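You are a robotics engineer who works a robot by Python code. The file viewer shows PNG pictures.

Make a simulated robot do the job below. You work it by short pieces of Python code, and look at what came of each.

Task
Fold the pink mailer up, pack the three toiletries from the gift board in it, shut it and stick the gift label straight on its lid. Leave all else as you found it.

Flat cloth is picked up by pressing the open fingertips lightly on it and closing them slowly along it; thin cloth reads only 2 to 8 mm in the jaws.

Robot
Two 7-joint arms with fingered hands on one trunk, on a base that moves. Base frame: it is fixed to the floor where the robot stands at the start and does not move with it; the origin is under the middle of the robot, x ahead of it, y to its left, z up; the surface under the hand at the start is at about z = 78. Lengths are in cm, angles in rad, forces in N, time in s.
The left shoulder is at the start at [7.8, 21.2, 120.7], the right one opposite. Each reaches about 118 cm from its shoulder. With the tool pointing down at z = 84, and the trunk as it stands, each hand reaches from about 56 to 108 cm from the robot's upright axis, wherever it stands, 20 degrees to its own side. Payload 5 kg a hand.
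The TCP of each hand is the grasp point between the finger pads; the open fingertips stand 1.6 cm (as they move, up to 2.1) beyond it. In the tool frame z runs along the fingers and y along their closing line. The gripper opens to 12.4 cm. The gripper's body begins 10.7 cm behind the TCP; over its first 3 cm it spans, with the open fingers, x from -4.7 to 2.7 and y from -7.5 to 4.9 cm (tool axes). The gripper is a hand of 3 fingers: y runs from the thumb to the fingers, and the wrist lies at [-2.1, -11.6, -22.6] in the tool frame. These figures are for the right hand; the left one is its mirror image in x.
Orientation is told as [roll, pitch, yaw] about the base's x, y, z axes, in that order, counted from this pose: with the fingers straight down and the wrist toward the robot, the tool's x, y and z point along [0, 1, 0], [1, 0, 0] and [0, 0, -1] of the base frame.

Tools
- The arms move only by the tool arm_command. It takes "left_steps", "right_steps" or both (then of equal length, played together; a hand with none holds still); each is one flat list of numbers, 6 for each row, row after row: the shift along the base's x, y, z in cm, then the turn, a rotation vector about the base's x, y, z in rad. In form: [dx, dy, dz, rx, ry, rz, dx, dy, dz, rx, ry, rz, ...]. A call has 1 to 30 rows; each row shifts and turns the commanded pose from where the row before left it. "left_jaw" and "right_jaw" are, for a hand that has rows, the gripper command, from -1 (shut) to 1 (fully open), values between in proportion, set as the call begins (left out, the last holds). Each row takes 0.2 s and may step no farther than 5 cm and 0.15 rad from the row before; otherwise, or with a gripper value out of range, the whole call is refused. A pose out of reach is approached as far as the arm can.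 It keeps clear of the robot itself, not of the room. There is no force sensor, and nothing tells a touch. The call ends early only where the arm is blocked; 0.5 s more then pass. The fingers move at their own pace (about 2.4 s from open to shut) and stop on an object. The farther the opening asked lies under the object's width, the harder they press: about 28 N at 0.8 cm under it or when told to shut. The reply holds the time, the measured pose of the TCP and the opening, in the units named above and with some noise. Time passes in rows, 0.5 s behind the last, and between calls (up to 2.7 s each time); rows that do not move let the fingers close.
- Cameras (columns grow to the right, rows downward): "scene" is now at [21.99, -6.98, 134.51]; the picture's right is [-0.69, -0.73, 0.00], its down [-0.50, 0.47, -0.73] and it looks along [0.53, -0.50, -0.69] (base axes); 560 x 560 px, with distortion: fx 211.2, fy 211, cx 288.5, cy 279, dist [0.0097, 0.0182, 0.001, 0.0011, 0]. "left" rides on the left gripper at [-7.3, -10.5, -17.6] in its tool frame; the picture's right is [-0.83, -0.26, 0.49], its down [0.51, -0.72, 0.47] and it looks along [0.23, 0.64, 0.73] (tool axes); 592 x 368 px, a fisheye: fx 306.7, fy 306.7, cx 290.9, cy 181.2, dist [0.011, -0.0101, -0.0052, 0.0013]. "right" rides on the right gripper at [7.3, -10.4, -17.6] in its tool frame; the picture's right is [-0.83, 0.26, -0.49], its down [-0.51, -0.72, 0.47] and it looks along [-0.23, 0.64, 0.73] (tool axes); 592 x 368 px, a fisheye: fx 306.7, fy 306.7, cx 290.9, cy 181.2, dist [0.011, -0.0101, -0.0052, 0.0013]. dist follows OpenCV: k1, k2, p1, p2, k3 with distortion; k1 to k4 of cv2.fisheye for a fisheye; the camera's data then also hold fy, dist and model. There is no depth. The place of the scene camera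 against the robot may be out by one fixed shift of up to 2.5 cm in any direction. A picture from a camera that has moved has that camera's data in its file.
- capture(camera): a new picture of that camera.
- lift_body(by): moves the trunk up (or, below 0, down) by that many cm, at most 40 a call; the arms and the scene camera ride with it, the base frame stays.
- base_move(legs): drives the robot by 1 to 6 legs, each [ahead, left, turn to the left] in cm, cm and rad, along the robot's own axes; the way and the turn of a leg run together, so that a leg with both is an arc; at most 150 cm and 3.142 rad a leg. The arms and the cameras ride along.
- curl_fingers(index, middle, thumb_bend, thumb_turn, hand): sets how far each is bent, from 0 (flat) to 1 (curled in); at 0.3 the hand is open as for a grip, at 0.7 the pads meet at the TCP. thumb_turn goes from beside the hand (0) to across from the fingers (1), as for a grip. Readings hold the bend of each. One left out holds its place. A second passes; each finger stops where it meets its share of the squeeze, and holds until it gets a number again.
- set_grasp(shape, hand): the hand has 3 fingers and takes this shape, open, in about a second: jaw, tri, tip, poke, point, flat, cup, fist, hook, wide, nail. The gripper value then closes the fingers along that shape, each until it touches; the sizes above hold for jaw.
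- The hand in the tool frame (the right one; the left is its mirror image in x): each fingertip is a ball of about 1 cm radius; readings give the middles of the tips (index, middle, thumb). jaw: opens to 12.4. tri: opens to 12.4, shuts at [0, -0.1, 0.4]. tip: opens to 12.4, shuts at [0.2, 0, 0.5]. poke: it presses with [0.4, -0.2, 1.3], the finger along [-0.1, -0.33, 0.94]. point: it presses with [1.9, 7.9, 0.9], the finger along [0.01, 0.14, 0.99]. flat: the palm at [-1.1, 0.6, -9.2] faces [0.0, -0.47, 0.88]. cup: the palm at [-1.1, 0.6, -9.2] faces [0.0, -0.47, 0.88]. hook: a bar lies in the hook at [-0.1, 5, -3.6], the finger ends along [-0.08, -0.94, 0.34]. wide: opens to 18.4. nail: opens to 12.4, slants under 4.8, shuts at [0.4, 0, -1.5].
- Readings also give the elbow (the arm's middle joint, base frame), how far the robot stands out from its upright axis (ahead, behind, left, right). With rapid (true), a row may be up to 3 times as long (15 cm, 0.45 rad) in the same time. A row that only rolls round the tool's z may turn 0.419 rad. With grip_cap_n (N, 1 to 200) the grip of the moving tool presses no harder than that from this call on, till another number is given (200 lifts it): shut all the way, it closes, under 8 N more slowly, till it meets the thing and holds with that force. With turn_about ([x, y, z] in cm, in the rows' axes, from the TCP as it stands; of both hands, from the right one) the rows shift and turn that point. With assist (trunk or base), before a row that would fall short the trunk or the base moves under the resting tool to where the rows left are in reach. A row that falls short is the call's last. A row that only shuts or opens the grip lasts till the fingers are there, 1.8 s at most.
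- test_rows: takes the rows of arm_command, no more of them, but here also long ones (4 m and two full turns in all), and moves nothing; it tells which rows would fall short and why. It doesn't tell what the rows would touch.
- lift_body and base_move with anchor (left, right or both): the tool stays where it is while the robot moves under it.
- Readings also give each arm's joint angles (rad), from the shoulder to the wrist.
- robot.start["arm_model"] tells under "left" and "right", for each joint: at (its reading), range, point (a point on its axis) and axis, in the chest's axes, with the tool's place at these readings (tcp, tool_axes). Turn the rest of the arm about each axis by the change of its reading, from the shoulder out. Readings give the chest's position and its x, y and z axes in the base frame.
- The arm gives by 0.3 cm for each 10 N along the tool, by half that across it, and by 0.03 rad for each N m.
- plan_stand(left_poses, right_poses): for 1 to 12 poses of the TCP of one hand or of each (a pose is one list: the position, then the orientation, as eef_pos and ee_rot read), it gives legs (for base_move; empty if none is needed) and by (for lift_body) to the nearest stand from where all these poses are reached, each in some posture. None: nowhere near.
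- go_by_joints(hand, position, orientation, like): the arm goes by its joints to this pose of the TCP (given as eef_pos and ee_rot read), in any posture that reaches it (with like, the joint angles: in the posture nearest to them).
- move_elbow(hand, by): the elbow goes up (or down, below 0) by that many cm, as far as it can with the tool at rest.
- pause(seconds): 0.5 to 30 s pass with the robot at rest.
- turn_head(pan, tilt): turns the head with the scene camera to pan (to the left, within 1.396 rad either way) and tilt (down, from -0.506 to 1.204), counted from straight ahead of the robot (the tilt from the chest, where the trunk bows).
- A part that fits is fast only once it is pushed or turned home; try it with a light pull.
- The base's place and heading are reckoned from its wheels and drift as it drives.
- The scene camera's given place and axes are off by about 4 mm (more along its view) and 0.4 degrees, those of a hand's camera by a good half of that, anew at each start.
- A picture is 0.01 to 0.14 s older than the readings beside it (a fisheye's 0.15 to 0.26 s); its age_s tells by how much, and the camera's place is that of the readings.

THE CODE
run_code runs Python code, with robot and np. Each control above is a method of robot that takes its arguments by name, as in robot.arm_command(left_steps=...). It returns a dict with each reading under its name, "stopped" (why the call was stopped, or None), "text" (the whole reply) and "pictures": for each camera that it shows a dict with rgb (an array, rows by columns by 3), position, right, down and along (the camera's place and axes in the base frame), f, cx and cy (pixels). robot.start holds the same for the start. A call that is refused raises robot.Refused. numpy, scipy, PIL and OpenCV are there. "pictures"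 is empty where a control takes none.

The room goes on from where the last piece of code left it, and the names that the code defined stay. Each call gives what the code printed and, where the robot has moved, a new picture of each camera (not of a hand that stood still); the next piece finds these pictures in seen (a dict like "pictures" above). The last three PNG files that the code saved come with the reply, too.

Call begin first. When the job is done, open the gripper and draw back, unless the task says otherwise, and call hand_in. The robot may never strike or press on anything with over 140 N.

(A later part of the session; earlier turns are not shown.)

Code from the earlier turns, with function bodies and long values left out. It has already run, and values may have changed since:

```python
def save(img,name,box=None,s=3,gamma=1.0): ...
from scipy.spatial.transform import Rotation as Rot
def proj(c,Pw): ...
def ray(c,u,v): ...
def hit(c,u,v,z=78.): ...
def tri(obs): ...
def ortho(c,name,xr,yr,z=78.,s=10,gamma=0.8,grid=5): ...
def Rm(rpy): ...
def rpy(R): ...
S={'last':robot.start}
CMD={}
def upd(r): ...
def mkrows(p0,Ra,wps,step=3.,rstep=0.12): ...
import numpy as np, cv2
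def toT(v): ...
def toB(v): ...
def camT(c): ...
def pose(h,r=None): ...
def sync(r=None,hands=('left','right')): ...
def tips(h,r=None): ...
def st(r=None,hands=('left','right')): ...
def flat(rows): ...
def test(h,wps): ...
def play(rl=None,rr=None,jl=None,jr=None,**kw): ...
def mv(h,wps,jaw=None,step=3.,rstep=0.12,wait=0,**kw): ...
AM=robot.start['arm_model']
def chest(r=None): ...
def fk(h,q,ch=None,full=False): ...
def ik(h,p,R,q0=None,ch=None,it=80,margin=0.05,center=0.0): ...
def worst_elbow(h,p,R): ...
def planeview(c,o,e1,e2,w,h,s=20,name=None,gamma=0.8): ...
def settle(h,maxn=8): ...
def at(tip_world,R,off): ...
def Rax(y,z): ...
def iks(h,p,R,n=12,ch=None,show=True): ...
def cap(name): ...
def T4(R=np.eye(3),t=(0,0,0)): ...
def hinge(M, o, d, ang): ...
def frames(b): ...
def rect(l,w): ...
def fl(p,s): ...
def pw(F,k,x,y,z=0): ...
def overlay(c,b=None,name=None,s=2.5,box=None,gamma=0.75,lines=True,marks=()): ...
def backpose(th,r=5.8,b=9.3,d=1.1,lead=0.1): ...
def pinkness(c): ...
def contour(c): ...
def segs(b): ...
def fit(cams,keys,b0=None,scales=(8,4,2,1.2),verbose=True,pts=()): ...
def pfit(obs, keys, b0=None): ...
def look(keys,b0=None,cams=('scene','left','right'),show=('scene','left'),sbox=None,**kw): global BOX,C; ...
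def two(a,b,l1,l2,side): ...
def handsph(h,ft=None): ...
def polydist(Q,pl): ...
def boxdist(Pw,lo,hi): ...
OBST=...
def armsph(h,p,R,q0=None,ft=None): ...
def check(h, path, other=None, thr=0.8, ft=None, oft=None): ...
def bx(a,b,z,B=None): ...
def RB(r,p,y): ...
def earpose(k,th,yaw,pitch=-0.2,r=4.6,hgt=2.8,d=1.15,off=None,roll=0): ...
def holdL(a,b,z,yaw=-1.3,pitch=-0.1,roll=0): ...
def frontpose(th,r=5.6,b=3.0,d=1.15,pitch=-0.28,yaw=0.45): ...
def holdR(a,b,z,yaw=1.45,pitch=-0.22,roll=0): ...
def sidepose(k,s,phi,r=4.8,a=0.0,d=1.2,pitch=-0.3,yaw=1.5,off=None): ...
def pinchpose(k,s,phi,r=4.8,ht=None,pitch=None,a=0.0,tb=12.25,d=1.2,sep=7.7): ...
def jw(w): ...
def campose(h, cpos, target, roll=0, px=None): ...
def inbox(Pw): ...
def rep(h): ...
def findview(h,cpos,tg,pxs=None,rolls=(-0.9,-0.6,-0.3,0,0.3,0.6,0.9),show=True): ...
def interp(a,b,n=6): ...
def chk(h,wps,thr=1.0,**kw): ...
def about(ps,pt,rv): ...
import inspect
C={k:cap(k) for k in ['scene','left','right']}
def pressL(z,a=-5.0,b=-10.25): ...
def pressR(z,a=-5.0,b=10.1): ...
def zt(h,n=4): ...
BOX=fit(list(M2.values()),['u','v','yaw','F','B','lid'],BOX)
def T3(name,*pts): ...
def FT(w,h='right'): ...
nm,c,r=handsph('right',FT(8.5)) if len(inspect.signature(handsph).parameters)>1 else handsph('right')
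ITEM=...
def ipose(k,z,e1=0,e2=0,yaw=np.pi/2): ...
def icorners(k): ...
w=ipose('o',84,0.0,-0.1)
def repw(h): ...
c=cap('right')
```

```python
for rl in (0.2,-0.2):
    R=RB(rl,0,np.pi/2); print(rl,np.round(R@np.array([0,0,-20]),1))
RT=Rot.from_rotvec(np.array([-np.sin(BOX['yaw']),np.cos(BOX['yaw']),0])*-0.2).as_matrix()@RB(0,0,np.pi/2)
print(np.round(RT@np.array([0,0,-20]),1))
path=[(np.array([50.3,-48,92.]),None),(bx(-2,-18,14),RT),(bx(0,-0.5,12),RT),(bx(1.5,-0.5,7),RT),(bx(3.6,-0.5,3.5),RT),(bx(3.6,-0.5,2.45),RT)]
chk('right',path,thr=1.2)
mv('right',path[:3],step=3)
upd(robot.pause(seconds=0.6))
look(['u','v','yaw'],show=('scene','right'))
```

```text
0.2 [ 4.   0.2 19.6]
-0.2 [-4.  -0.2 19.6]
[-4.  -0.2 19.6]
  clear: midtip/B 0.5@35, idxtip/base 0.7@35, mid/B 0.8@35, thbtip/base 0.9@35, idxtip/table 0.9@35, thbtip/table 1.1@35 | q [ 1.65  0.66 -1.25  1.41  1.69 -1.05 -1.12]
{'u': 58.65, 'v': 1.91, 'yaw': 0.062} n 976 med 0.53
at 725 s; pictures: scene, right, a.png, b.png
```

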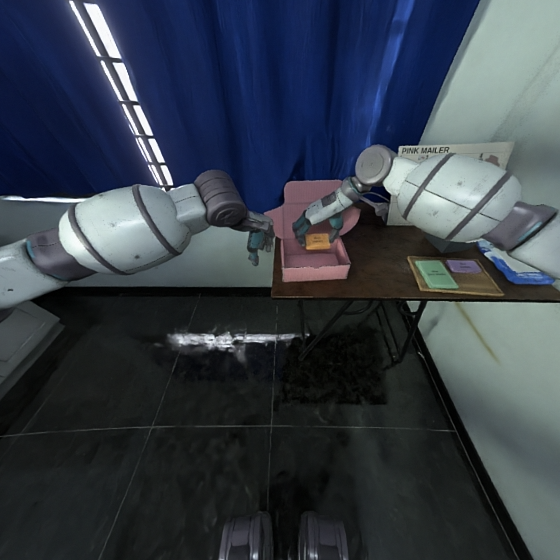

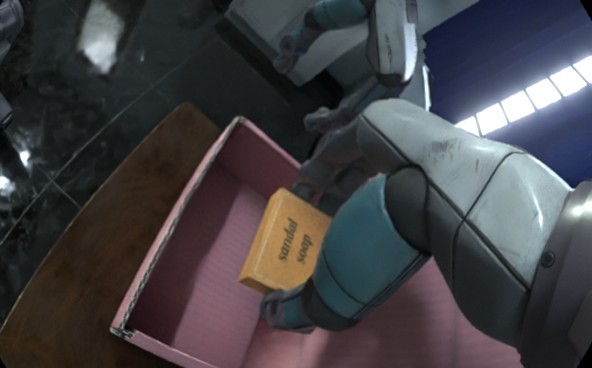

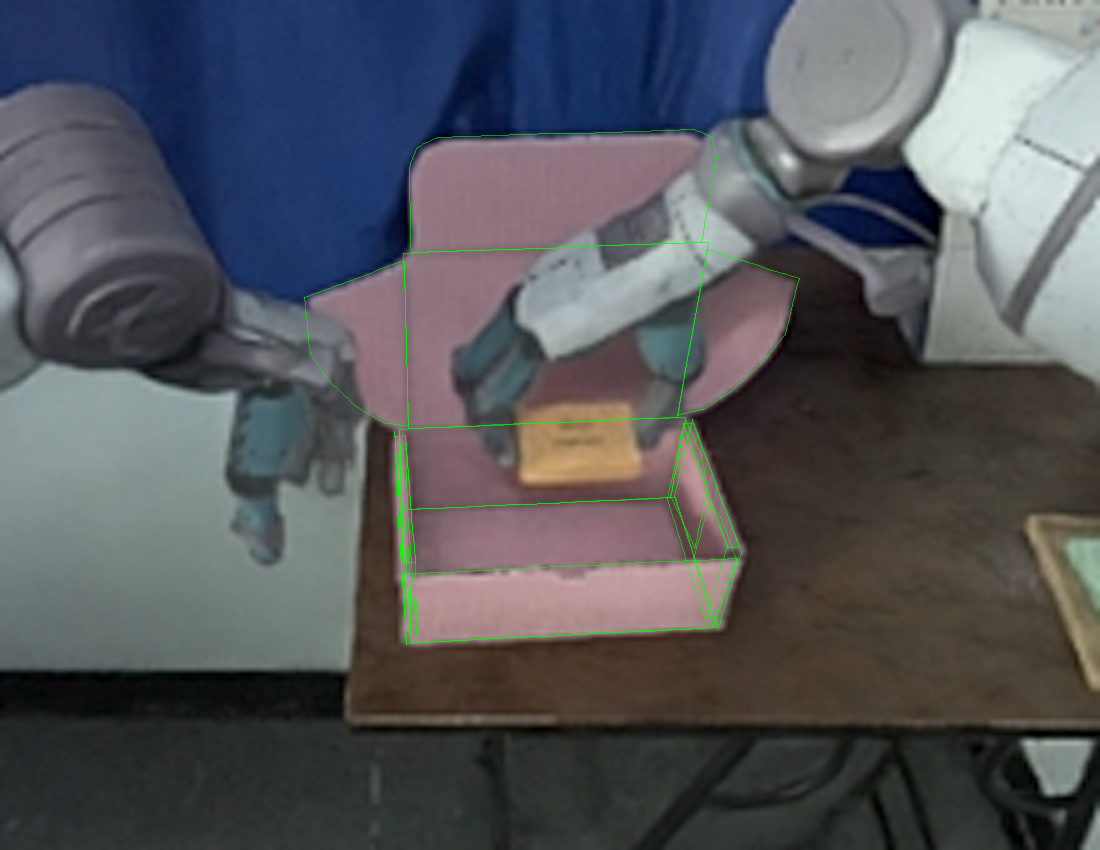

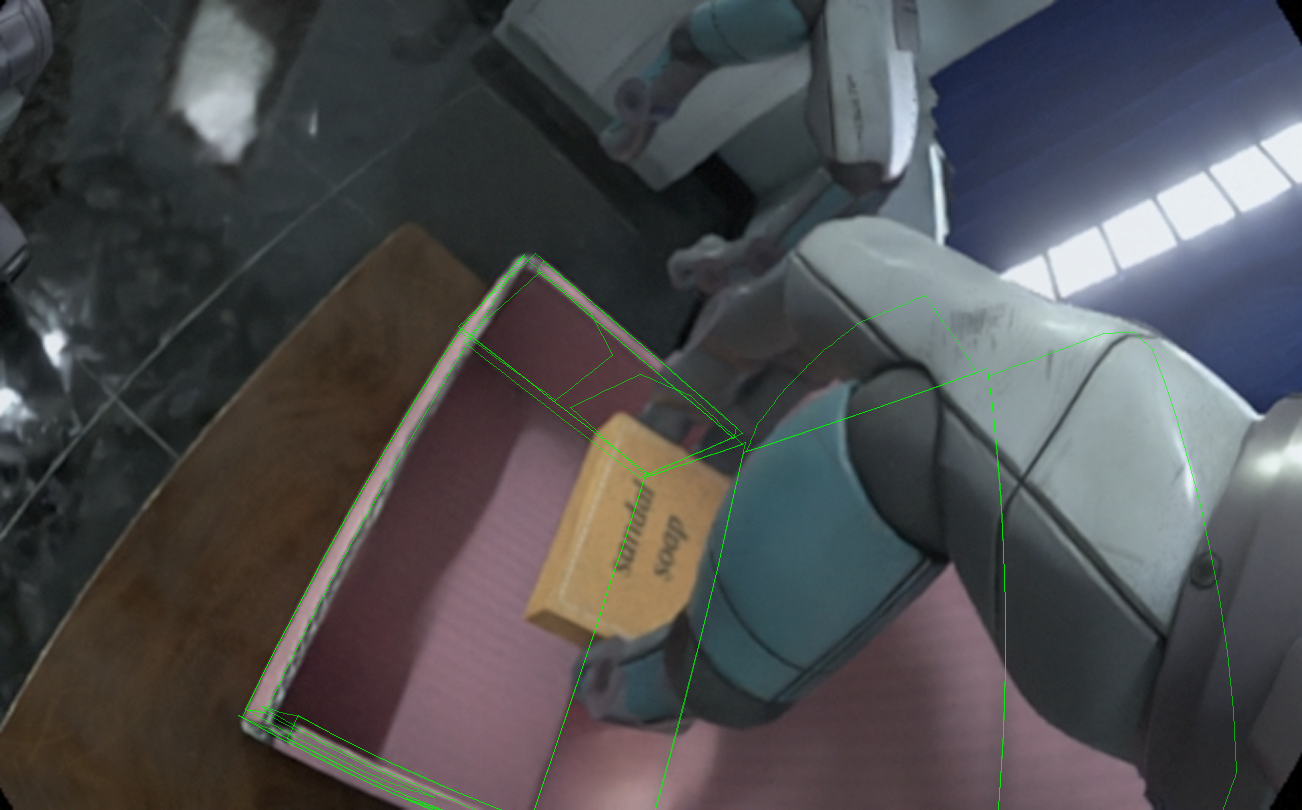

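```python
mv('right',[(bx(1.5,-0.3,7),RT),(bx(3.6,-0.3,3.5),RT)],step=1.5); rep('right')
mv('right',[(bx(3.6,-0.3,2.35),RT)],step=0.3); rep('right')
mv('right',[tuple(CMD['right'])],jaw=jw(8.4),wait=2); settle('right'); rep('right')
mv('right',[(bx(2.8,-0.3,5.5),RT),(bx(0,-0.5,12),RT)],step=1.5); upd(robot.pause(seconds=0.6))
look(['u','v','yaw'],show=('left','right'))
```

```text
6.93 [[2.65, 4.21, 2.89], [5.15, 4.33, 3.42], [3.47, -4.76, 3.07]] [-0.16  0.12  0.04] [-0.001 -0.003  0.001]
6.93 [[2.89, 4.07, 1.72], [5.39, 4.19, 2.25], [3.71, -4.89, 1.9]] [0.09 0.   0.02] [-0.001 -0.003  0.001]
8.22 [[2.89, 4.79, 1.63], [5.43, 4.77, 2.2], [3.75, -5.62, 1.99]] [ 0.09 -0.02  0.  ] [-0.001 -0.003  0.001]
{'u': 58.66, 'v': 1.97, 'yaw': 0.06} n 1039 med 0.59
at 733 s; pictures: scene, right, a.png, b.png
```

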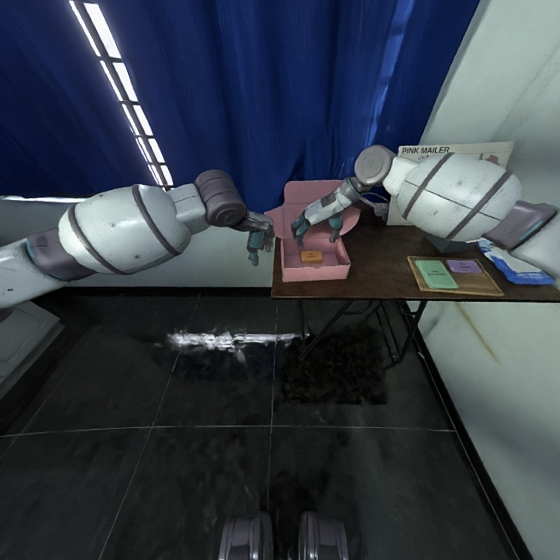

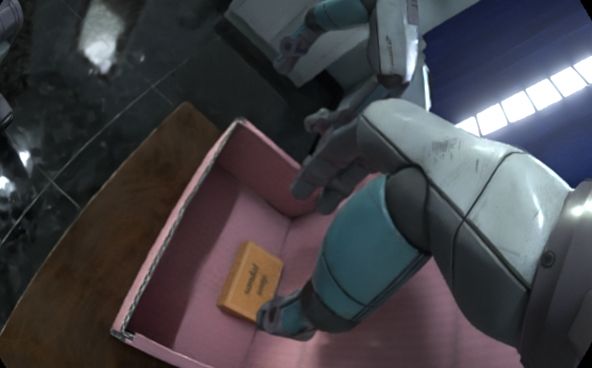

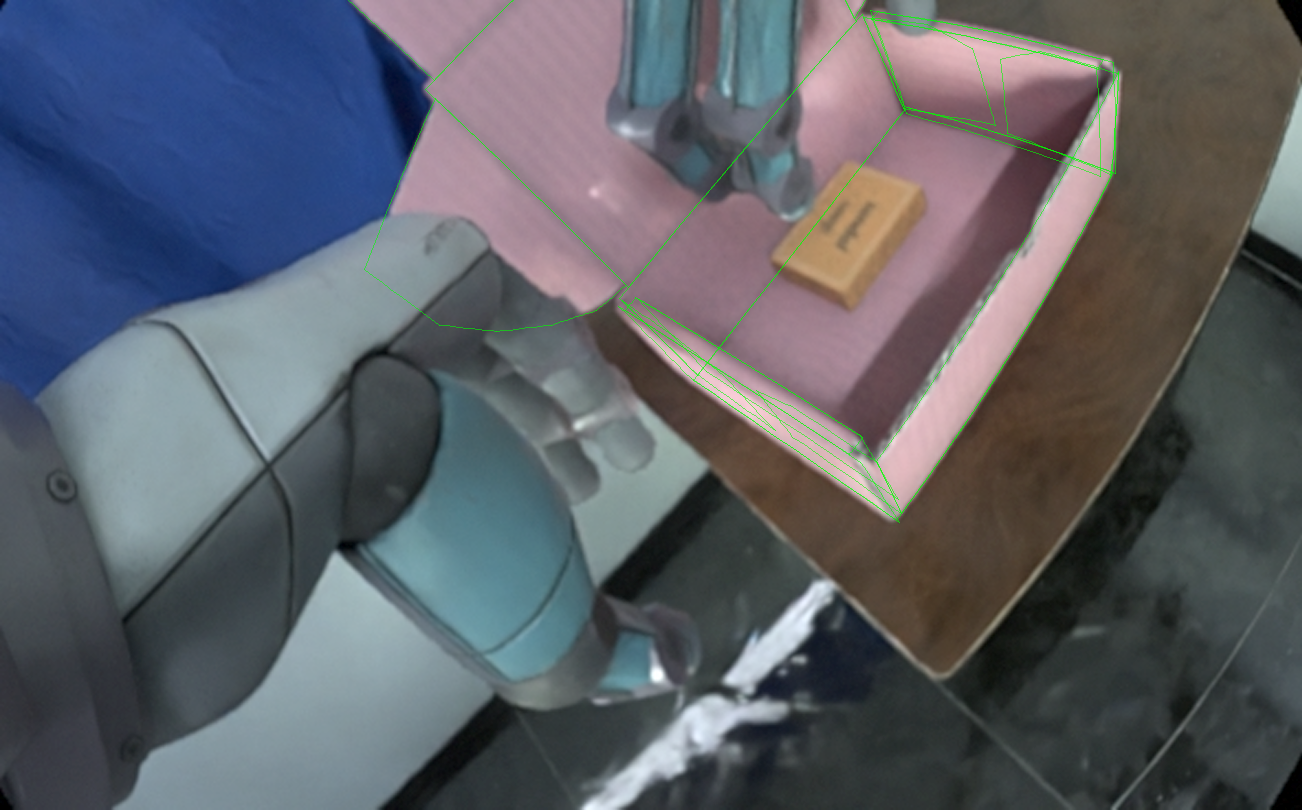

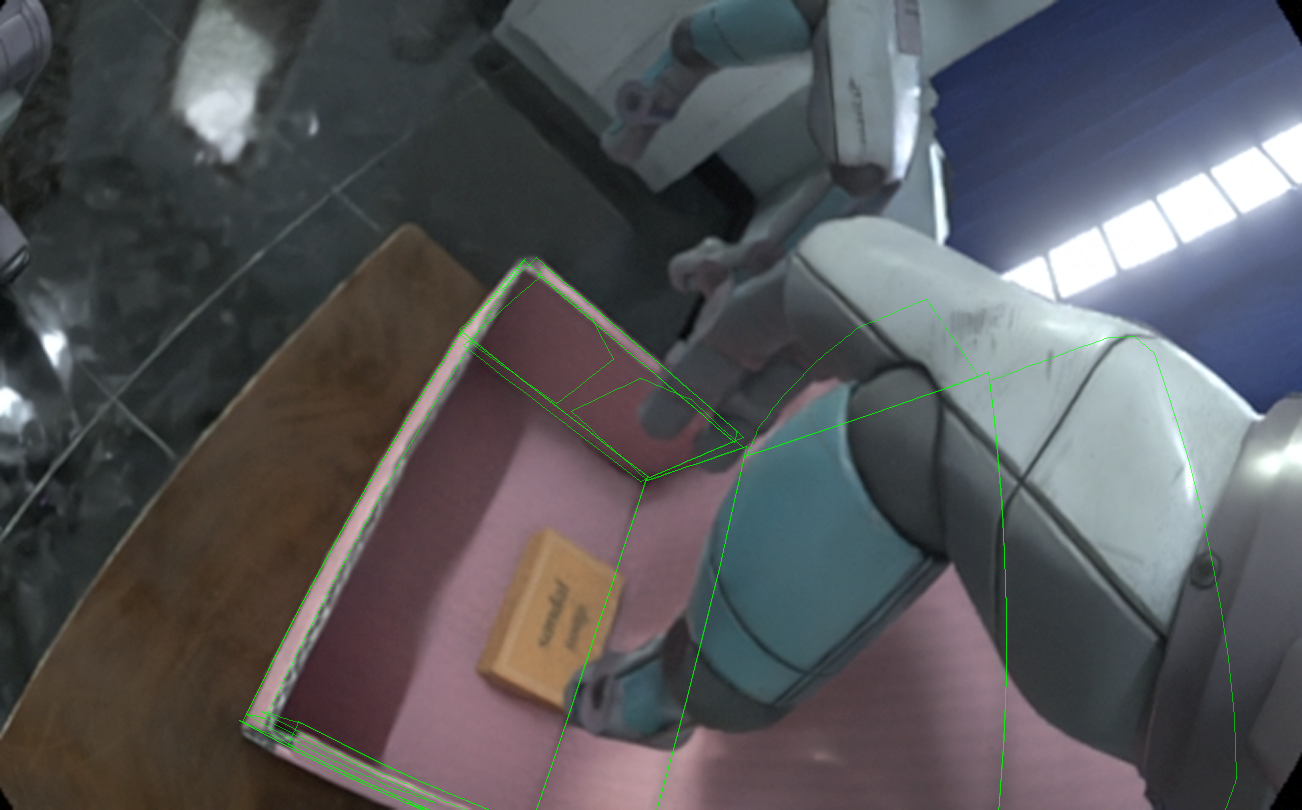

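```python
print(np.round(AM['right']['range'],2).tolist())
for (x,y) in [(850,162),(773,258),(846,290),(922,185)]: print(inbox(hit(C['left'],x/2.2,y/2.2,80.2)))
pw_=[(bx(-2,-18,14),RB(0,0,np.pi/2)),(np.array([54,-46,90.]),ipose('p',90)[1]),ipose('p',84,-0.4,0)]
print(test('right',pw_+[ipose('p',80,-0.4,0)]))
chk('right',pw_,thr=2.0,ft=FT(9.5))
```

```text
[[-1.15, 2.97], [-0.4, 2.57], [-2.57, 2.57], [0.03, 2.51], [-2.86, 2.86], [-2.01, 2.01], [-3.0, 3.0]]
[ 5.8  -3.84  2.1 ]
[5.88 3.39 2.1 ]
[1.1 3.3 2.1]
[ 1.14 -3.89  2.1 ]
every row is in reach
right fingertips at the last pose, as now bent (base frame): [[42.7, -58.5, 79.6], [45.1, -59.2, 79.6], [40.6, -68.8, 79.7]]
None
  clear:  | q [ 1.74  0.92 -1.17  0.64  1.97 -1.66 -1.85]
at 733 s; pictures: scene
```

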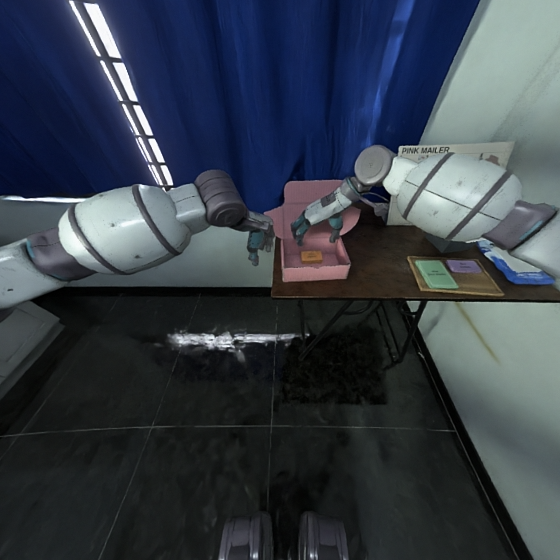

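```python
mv('right',pw_[:2],jaw=jw(9.5),step=3); mv('right',pw_[2:],step=2); settle('right'); st()
c=cap('right'); overlay(c,name='a.png',s=4,box=(150,100,450,368),lines=False,marks=icorners('p')+icorners('g'))
```

```text
left p [54.   18.98 88.45] rpy [ 0.027  0.04  -0.37 ] w 5.08 err [-0.38 -0.25  0.13] [ 0.001  0.002 -0.   ] 
   q [1.642, 0.733, -1.216, 1.943, 0.845, -1.306, 0.777] el [ 23.  63. 106.] bend [0.53, 0.54, 0.55, 1.0] 
   tips [[57.01, 16.97, 87.74], [57.79, 19.29, 88.0], [50.54, 20.35, 88.18]]
right p [ 56.82 -50.89  84.17] rpy [-3.000e-03  1.000e-03  1.537e+00] w 9.47 err [-0.06  0.09  0.17] [-0.001 -0.003  0.001] 
   q [1.73, 0.929, -1.136, 0.661, 1.95, -1.669, -1.841] el [ 18. -46. 111.] bend [0.4, 0.39, 0.39, 0.99] 
   tips [[56.09, -45.18, 83.69], [58.63, -45.22, 83.71], [56.7, -56.8, 83.85]]
at 740 s; pictures: scene, right, a.png
```

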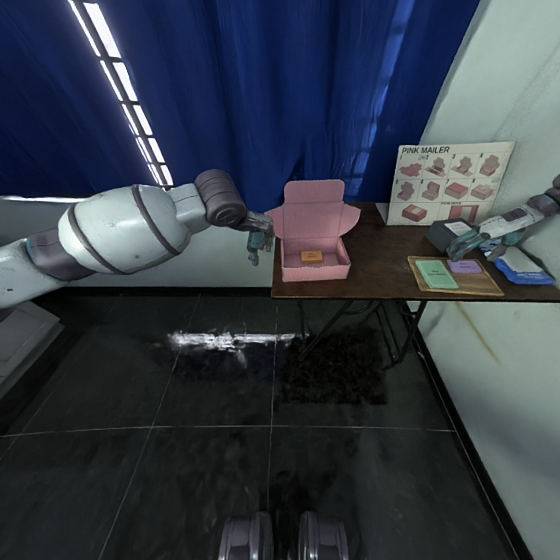

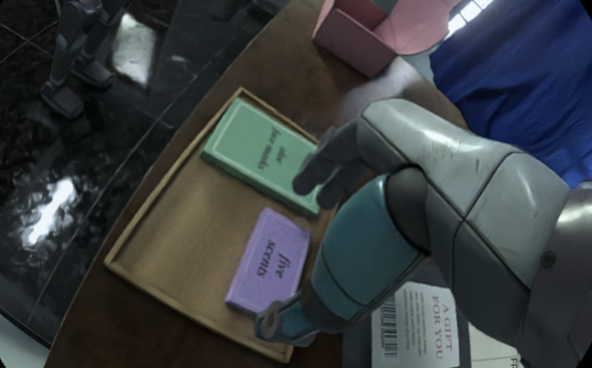

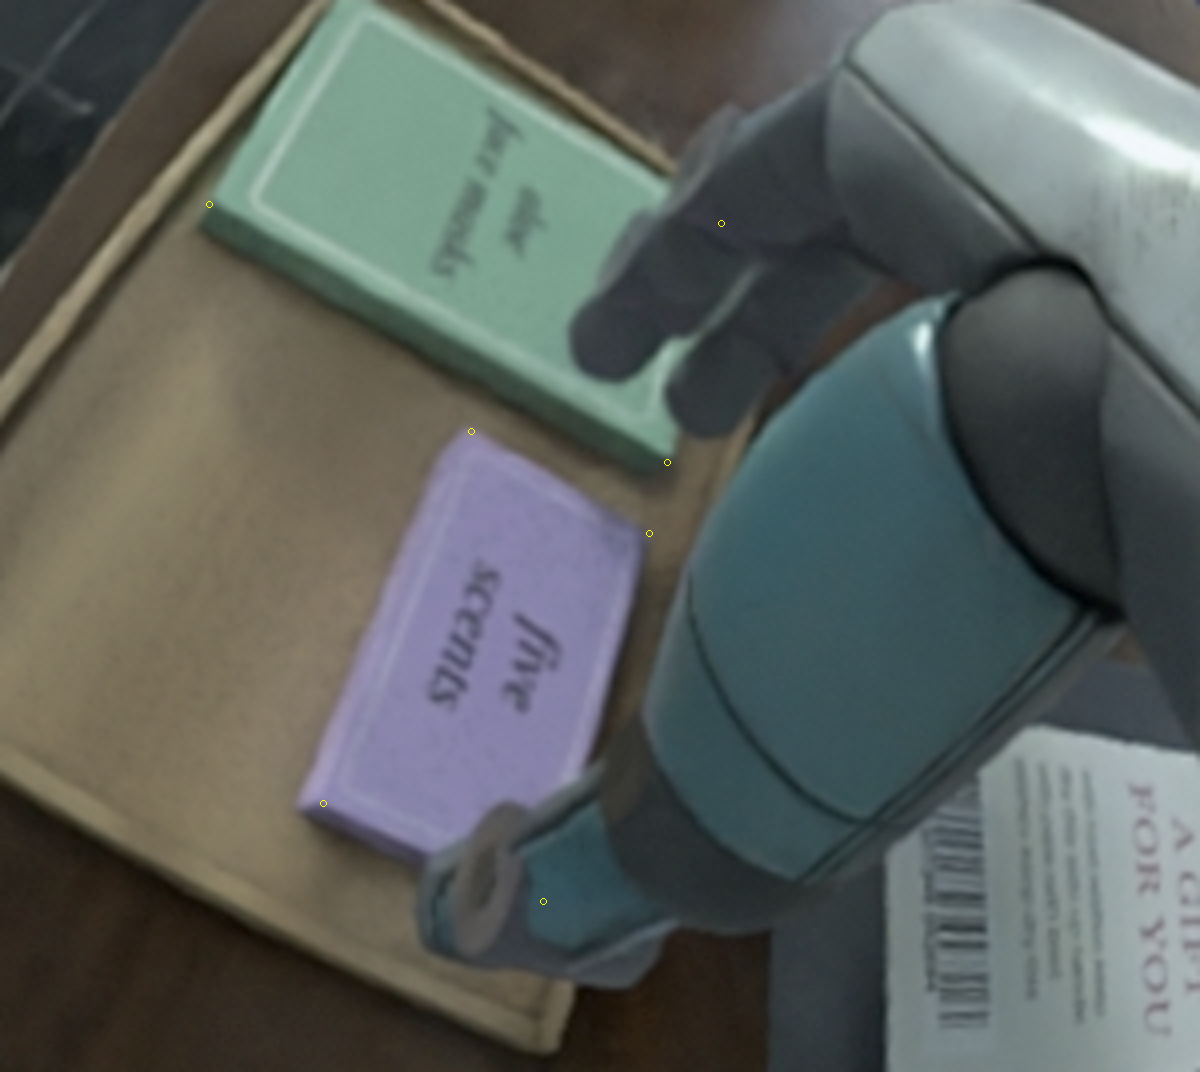

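```python
LABV=[c]
mv('right',[ipose('p',81.0,-0.4,-0.05)],jaw=jw(9.1),step=1); settle('right'); repw('right')
mv('right',[ipose('p',80.0,-0.4,-0.05)],step=0.25); repw('right')
mv('right',[tuple(CMD['right'])],jaw=-1,grip_cap_n=12,wait=3); settle('right'); repw('right')
mv('right',[ipose('p',84,-0.8,0)],step=0.8); upd(robot.pause(seconds=0.6)); repw('right')
c=cap('right'); overlay(c,name='a.png',s=4,box=(150,100,450,368),lines=False,marks=[p+np.array([-0.4,0,4.0]) for p in icorners('p')])
```

```text
9.11 [[56.1, -45.61, 80.56], [58.6, -45.66, 80.52], [56.58, -56.88, 80.72]] [-0.14 -0.1   0.05] [-0.001 -0.003  0.001]
9.04 [[56.19, -45.64, 79.87], [58.69, -45.7, 79.82], [56.7, -56.83, 80.16]] [-0.04 -0.12  0.44] [-0.016 -0.     0.002]
8.25 [[56.37, -46.19, 79.88], [58.82, -46.14, 79.88], [56.87, -56.82, 80.29]] [ 0.18 -0.14  0.42] [-0.017 -0.     0.002]
8.32 [[55.83, -45.81, 83.53], [58.26, -45.8, 83.46], [56.49, -56.27, 83.67]] [-0.01  0.15 -0.02] [ 0.001 -0.002  0.002]
at 749 s; pictures: scene, right, a.png
```

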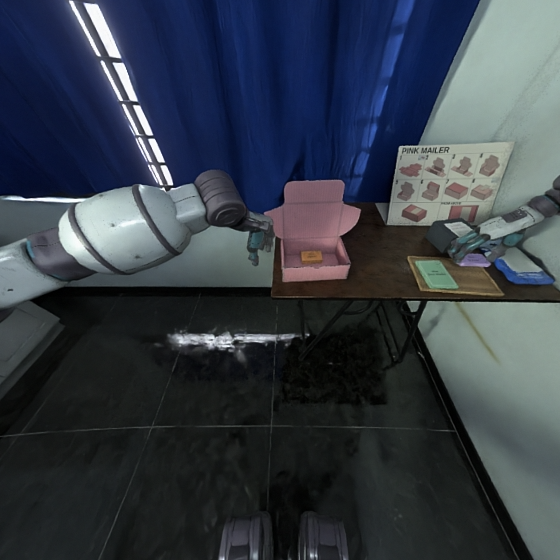

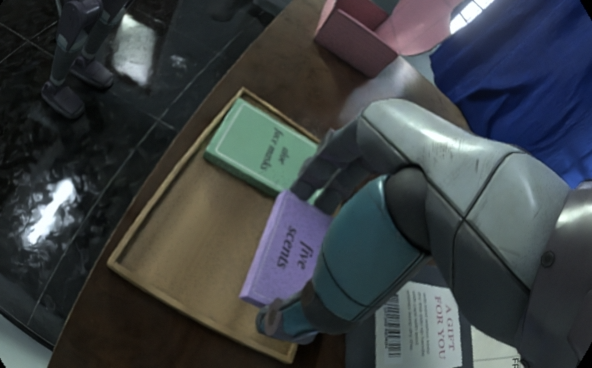

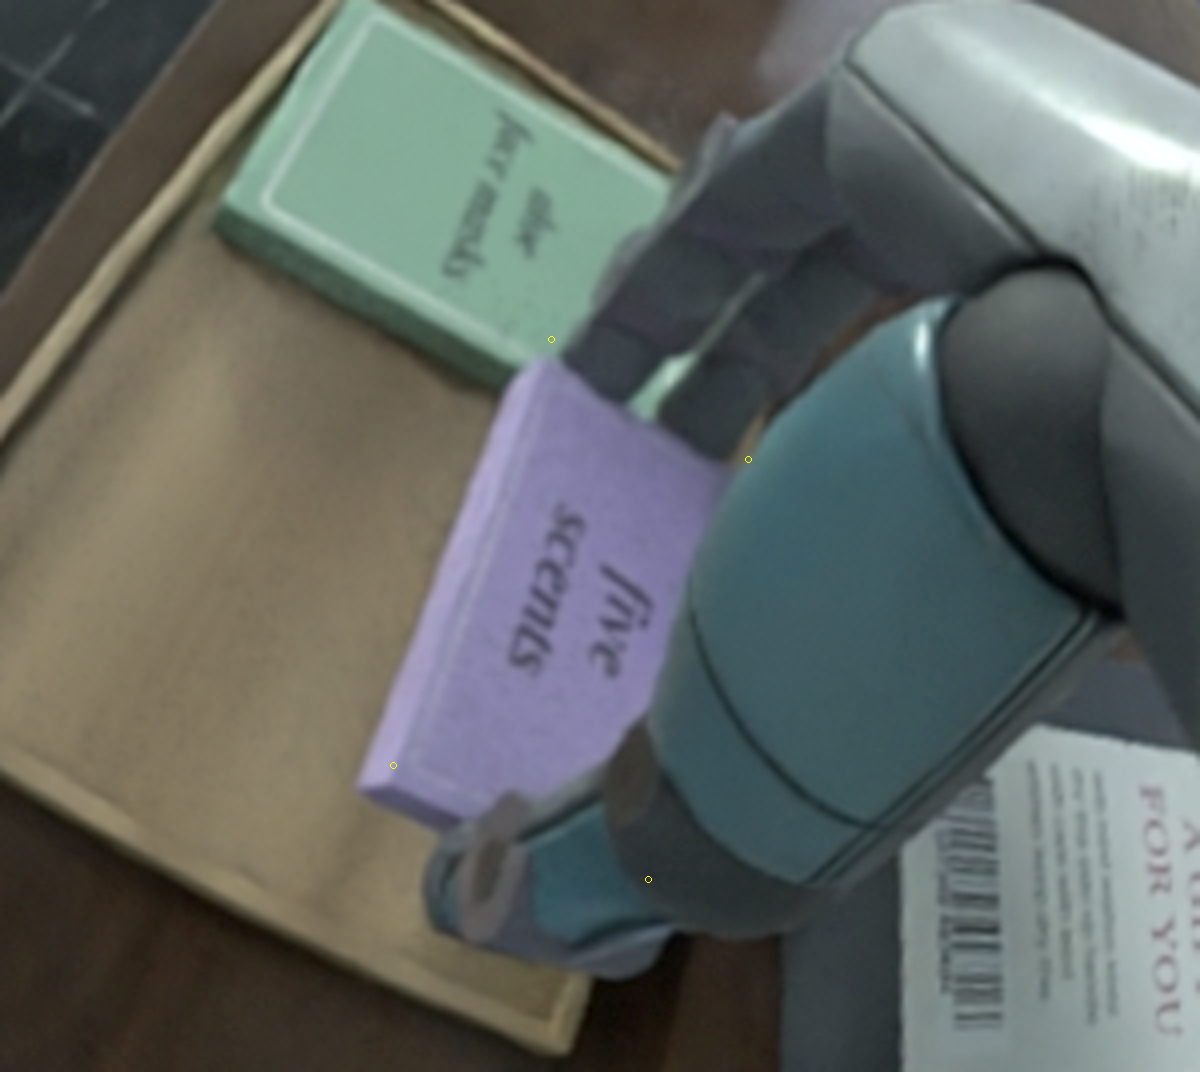

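```python
Rp=CMD['right'][1]
mv('right',[(np.array([53.5,-50.6,82.]),Rp)],step=1.0)
mv('right',[(np.array([53.5,-50.6,80.45]),Rp)],step=0.4); repw('right')
mv('right',[tuple(CMD['right'])],jaw=jw(9.0),wait=2); settle('right'); repw('right')
mv('right',[(np.array([53.5,-50.6,79.9]),Rp)],step=0.2); repw('right')
mv('right',[tuple(CMD['right'])],jaw=-1,grip_cap_n=12,wait=3); settle('right'); repw('right')
mv('right',[(np.array([53.5,-50.6,84]),Rp)],step=0.8); upd(robot.pause(seconds=0.6)); repw('right')
c=cap('right'); overlay(c,name='a.png',s=4,box=(150,100,450,368),lines=False)
```

```text
8.32 [[52.89, -45.58, 80.16], [55.32, -45.57, 80.09], [53.54, -56.05, 80.33]] [0.02 0.   0.17] [-0.001 -0.002  0.002]
9.06 [[52.81, -45.08, 80.15], [55.25, -45.29, 80.09], [53.34, -56.19, 80.35]] [ 0.02 -0.03  0.18] [-0.001 -0.002  0.004]
9.14 [[52.74, -44.93, 79.71], [55.17, -45.13, 79.64], [53.25, -56.04, 79.87]] [-0.06  0.13  0.27] [ 0.002 -0.002  0.003]
8.3 [[52.83, -45.62, 79.68], [55.21, -45.57, 79.73], [53.3, -56.11, 79.81]] [-0.06  0.02  0.25] [ 0.004 -0.002  0.005]
8.26 [[53.08, -45.74, 83.37], [55.49, -45.66, 83.39], [53.58, -56.17, 83.61]] [ 0.16 -0.09 -0.13] [-0.002 -0.003  0.002]
at 760 s; pictures: scene, right, a.png
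```

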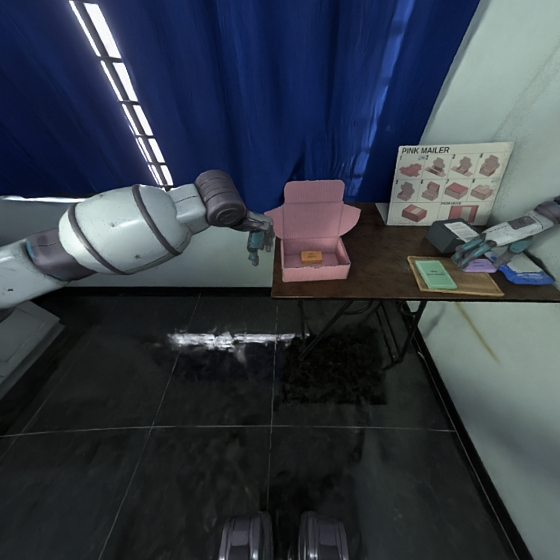

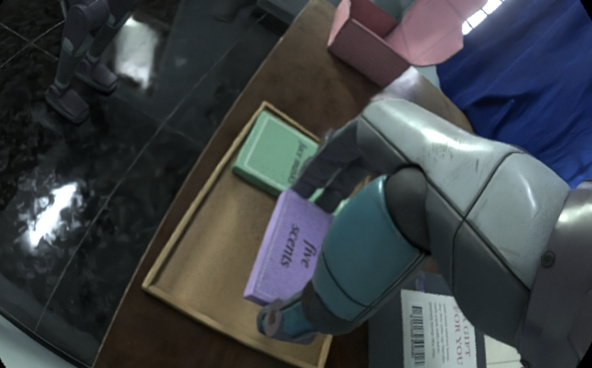

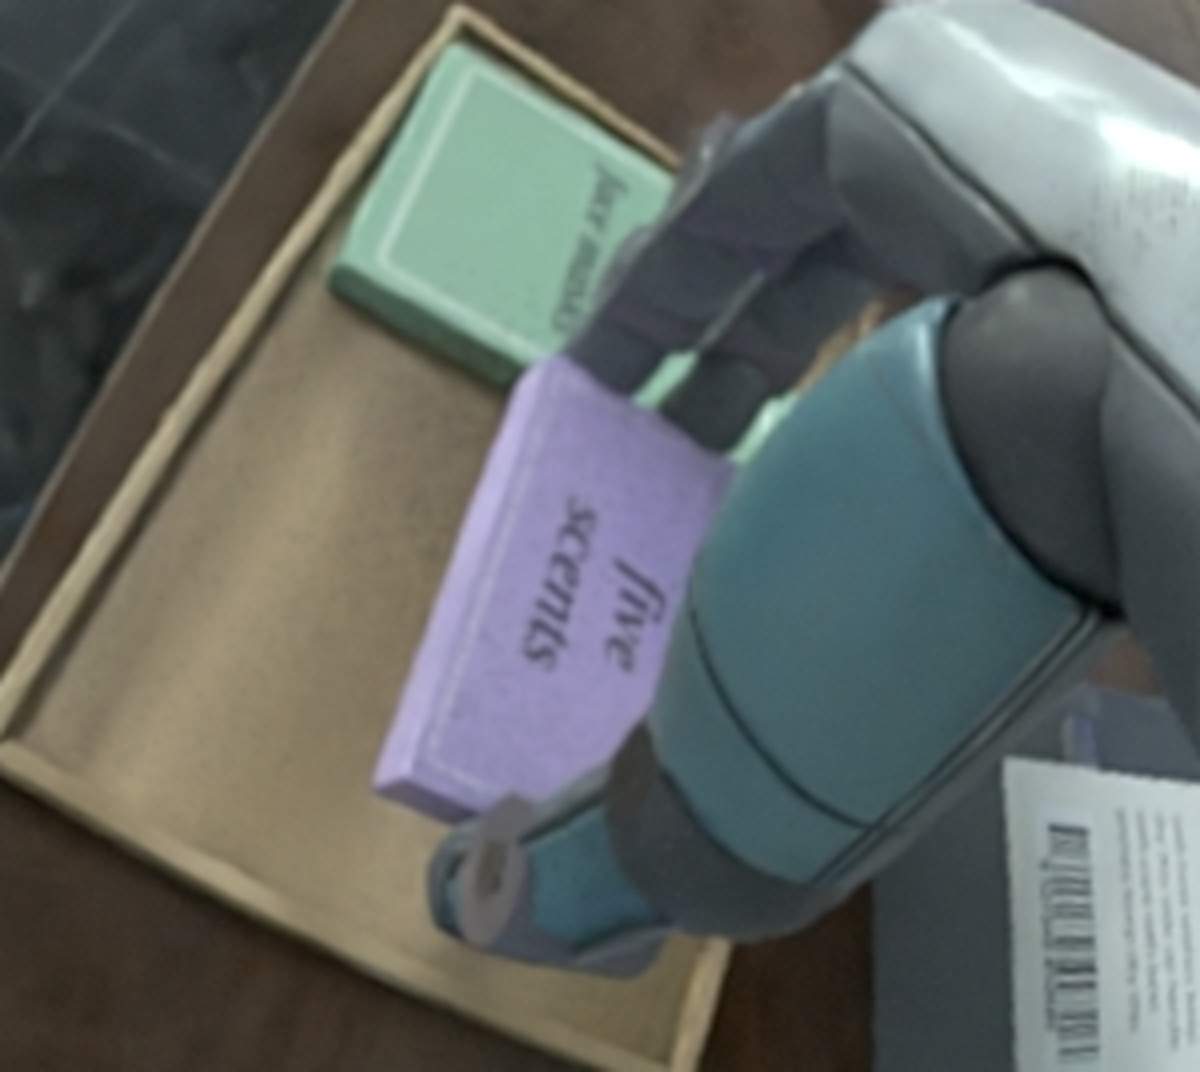

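```python
LABV.append(c)
RV=RB(0,0,np.pi/2)
path=[(np.array([54,-46,91.]),None),(bx(-2,-18,13),RV),(bx(-2.2,-0.4,11.5),RV),(bx(-2.2,-0.4,3.5),RV)]
chk('right',path+[(bx(-1.4,-0.4,2.0),RV)],thr=1.2)
mv('right',path[:3],step=3); mv('right',path[3:],step=1.5); rep('right')
mv('right',[(bx(-2.2,-0.4,2.1),RV)],step=0.3); rep('right')
mv('right',[(bx(-1.35,-0.4,2.1),RV)],step=0.15); rep('right')
mv('right',[(bx(-1.35,-0.4,1.9),RV)],step=0.15); rep('right')
mv('right',[tuple(CMD['right'])],jaw=jw(9.6),wait=2); settle('right'); rep('right')
mv('right',[(bx(-1.5,-0.4,12),RV)],step=1.5); upd(robot.pause(seconds=0.6))
look(['u','v','yaw'],show=('left','right'))
```

```text
clear: midtip/base 0.4@29, idxtip/base 0.4@29, thbtip/base 0.6@29, midtip/table 0.6@29, idxtip/table 0.6@29, thbtip/table 0.8@29 | q [ 1.64  0.66 -1.25  1.43  1.77 -1.18 -1.03]
8.22 [[-2.98, 4.41, 3.01], [-0.57, 4.58, 3.04], [-2.14, -6.01, 3.24]] [-0.02 -0.12  0.01] [-0.001 -0.003  0.002]
8.21 [[-2.87, 4.48, 1.82], [-0.46, 4.64, 1.85], [-2.11, -5.94, 2.01]] [ 0.09 -0.05  0.22] [-0.001 -0.003  0.002]
8.21 [[-2.18, 4.53, 1.71], [0.23, 4.7, 1.74], [-1.42, -5.89, 1.9]] [-0.07 -0.    0.11] [-0.001 -0.003  0.002]
8.21 [[-2.2, 4.5, 1.37], [0.21, 4.66, 1.4], [-1.44, -5.92, 1.56]] [-0.09 -0.04 -0.03] [-0.001 -0.003  0.002]
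9.4 [[-2.37, 5.36, 1.39], [0.11, 5.23, 1.42], [-1.43, -6.35, 1.62]] [-0.1  -0.03 -0.01] [-0.001 -0.003  0.002]
{'u': 58.85, 'v': 1.94, 'yaw': 0.064} n 921 med 0.74
at 776 s; pictures: scene, right, a.png, b.png
```

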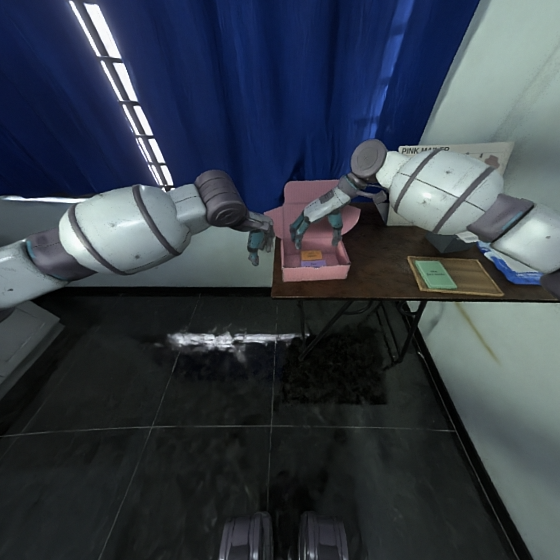

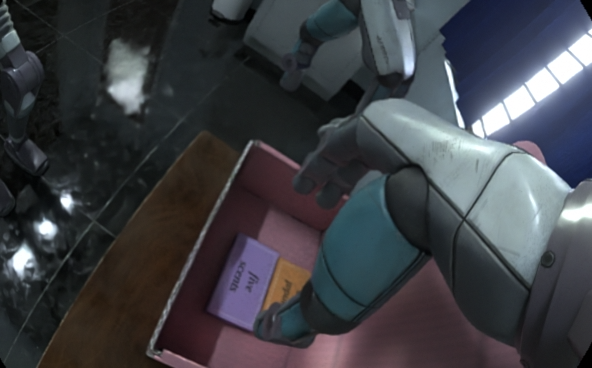

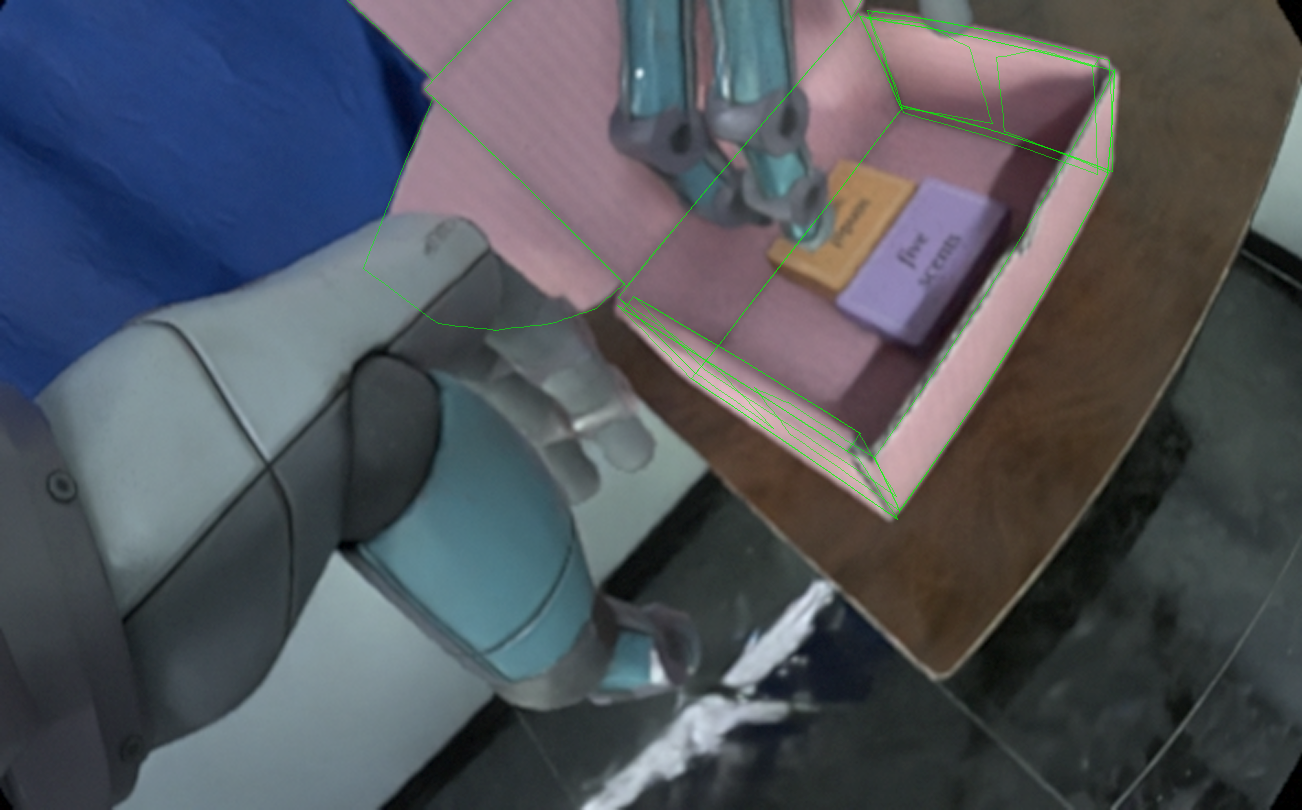

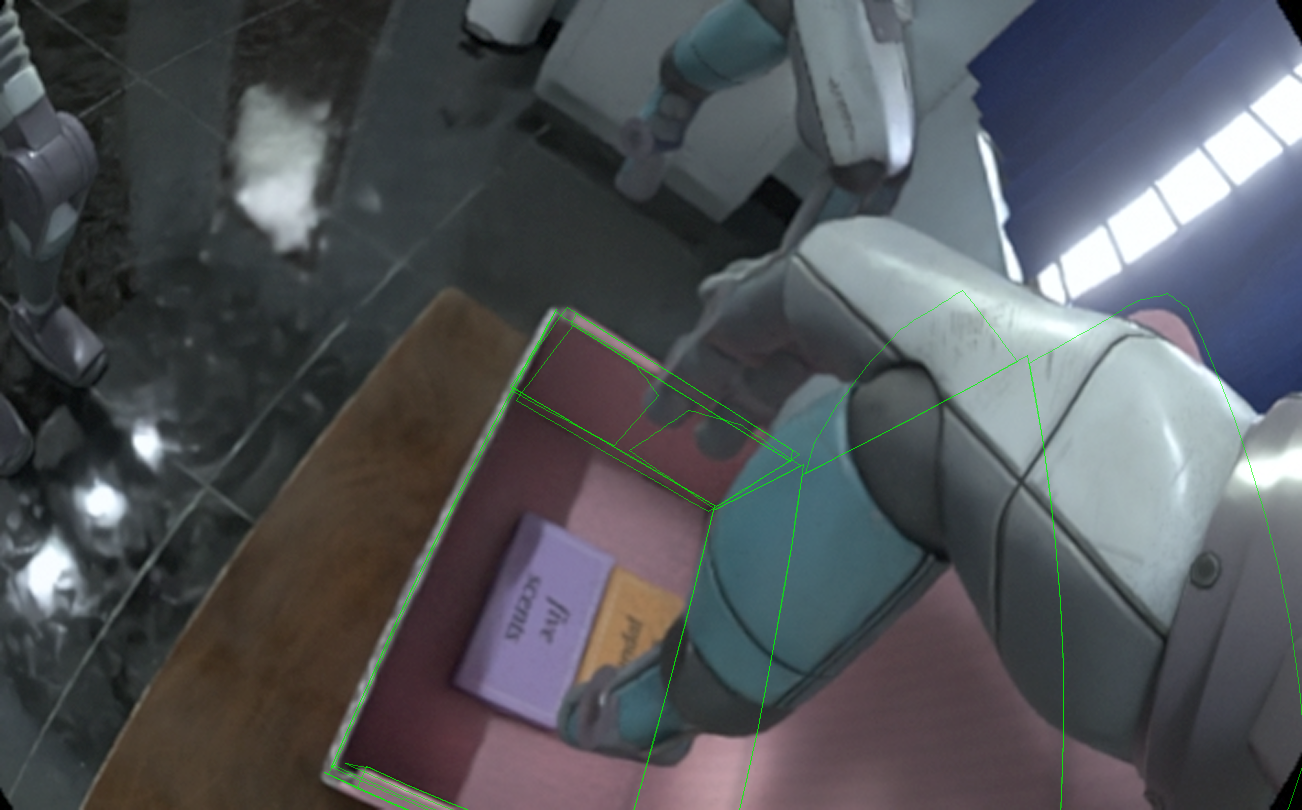

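```python
for (x,y) in [(530,513),(615,560),(470,675)]: print(inbox(hit(C['right'],x/2.2,y/2.2,79.8)))
RY=Rm([0,0,np.pi/2])
gw=[(bx(-2,-18,13),RV),(np.array([53.5,-38,90.]),RY),(np.array([53.5,-41.05,84.]),RY)]
mv('right',gw,jaw=jw(11.0),step=3); settle('right'); repw('right')
c=cap('right'); overlay(c,name='a.png',s=4,box=(150,100,450,368),lines=False,marks=icorners('g'))
```

```text
[-3.48  3.71  1.7 ]
[1.27 3.64 1.7 ]
[-3.19 -4.46  1.7 ]
10.77 [[52.61, -34.73, 83.55], [55.05, -34.82, 83.57], [53.39, -47.81, 83.84]] [-0.07 -0.14  0.09] [-0.001 -0.001 -0.004]
at 782 s; pictures: scene, right, a.png
```

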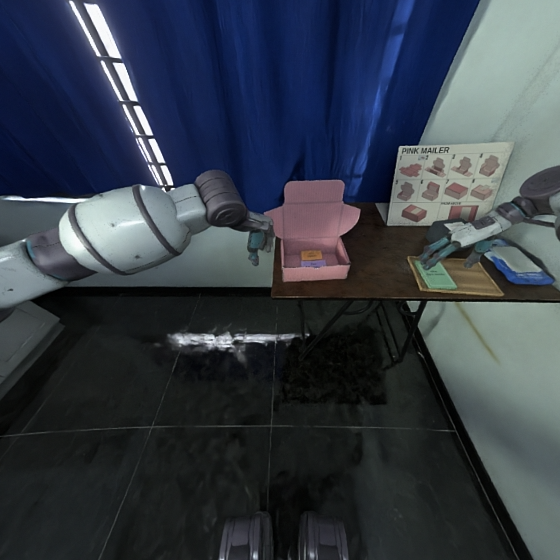

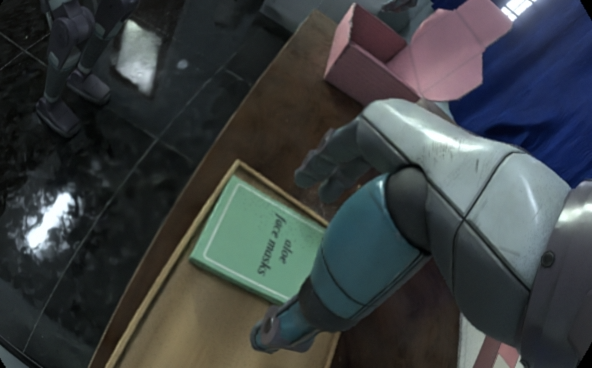

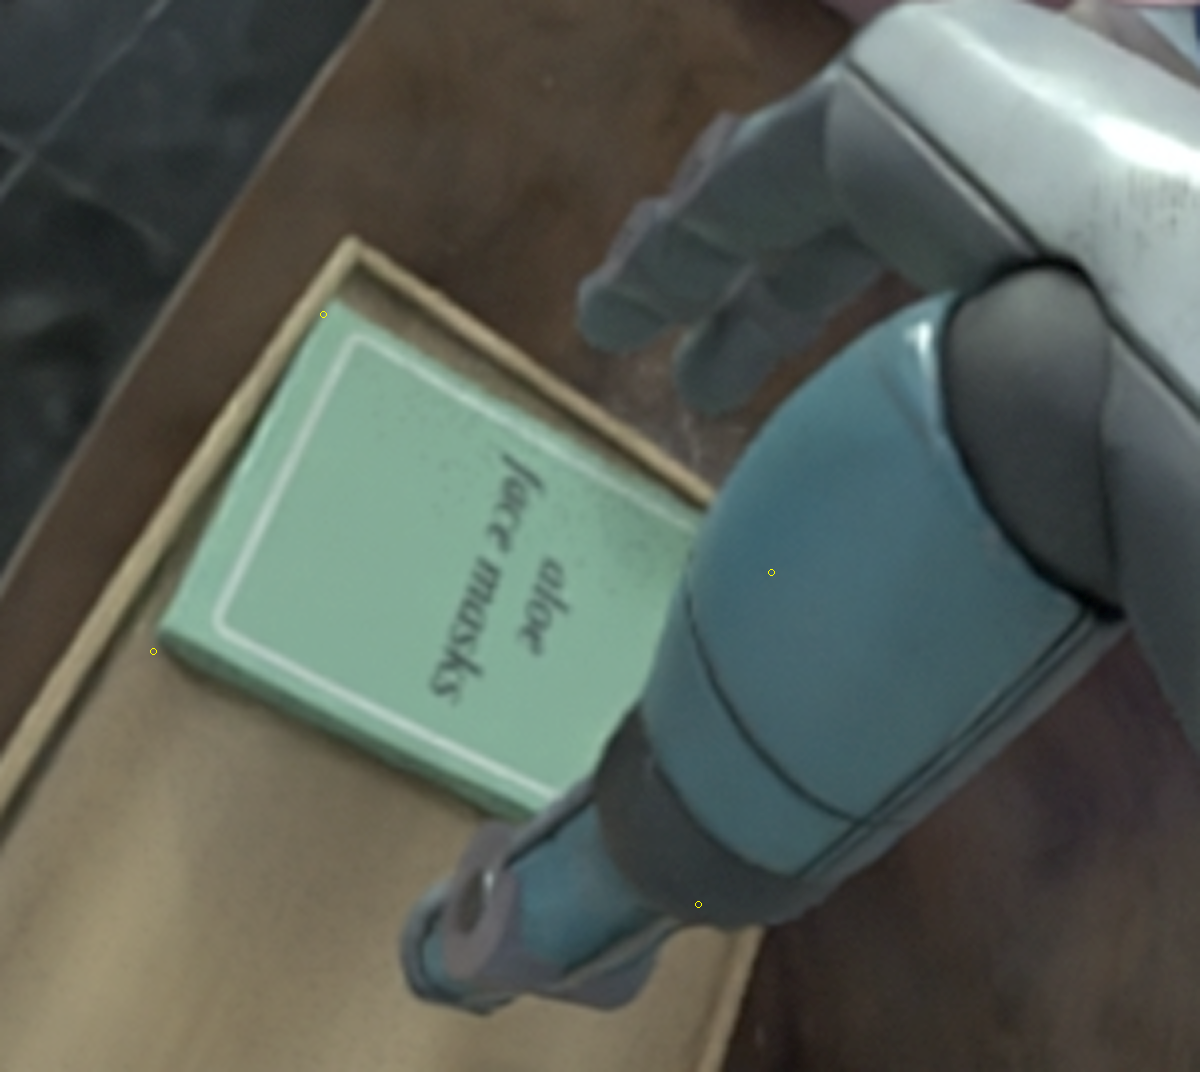

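```python
def G(u,v,z,yaw=np.pi/2): return (np.array([u,v,z],float),Rm([0,0,yaw]))
mv('right',[G(53.5,-40.6,81.5)],step=1); repw('right')
mv('right',[G(53.5,-40.6,80.75)],step=0.25); repw('right')
mv('right',[G(53.5,-42.8,80.75)],step=0.3); repw('right')
c1=cap('right')
mv('right',[G(53.5,-42.8,80.15)],step=0.2); repw('right')
c=cap('right'); overlay(c,name='a.png',s=4,box=(150,100,450,368),lines=False)
```

```text
10.77 [[52.79, -34.14, 80.97], [55.23, -34.23, 80.99], [53.57, -47.21, 81.26]] [ 0.1  -0.    0.01] [-0.001 -0.001 -0.004]
10.77 [[52.77, -34.2, 80.19], [55.21, -34.29, 80.21], [53.58, -47.27, 80.48]] [ 0.1  -0.06 -0.02] [-0.001 -0.001 -0.002]
10.81 [[52.66, -36.38, 80.29], [55.15, -36.35, 80.32], [53.47, -49.45, 80.55]] [-0.01 -0.04  0.07] [ 0.001 -0.003 -0.002]
10.89 [[52.86, -36.29, 79.65], [55.35, -36.25, 79.67], [53.67, -49.36, 79.9]] [0.19 0.05 0.02] [ 0.001 -0.001 -0.002]
at 787 s; pictures: scene, right, a.png
```

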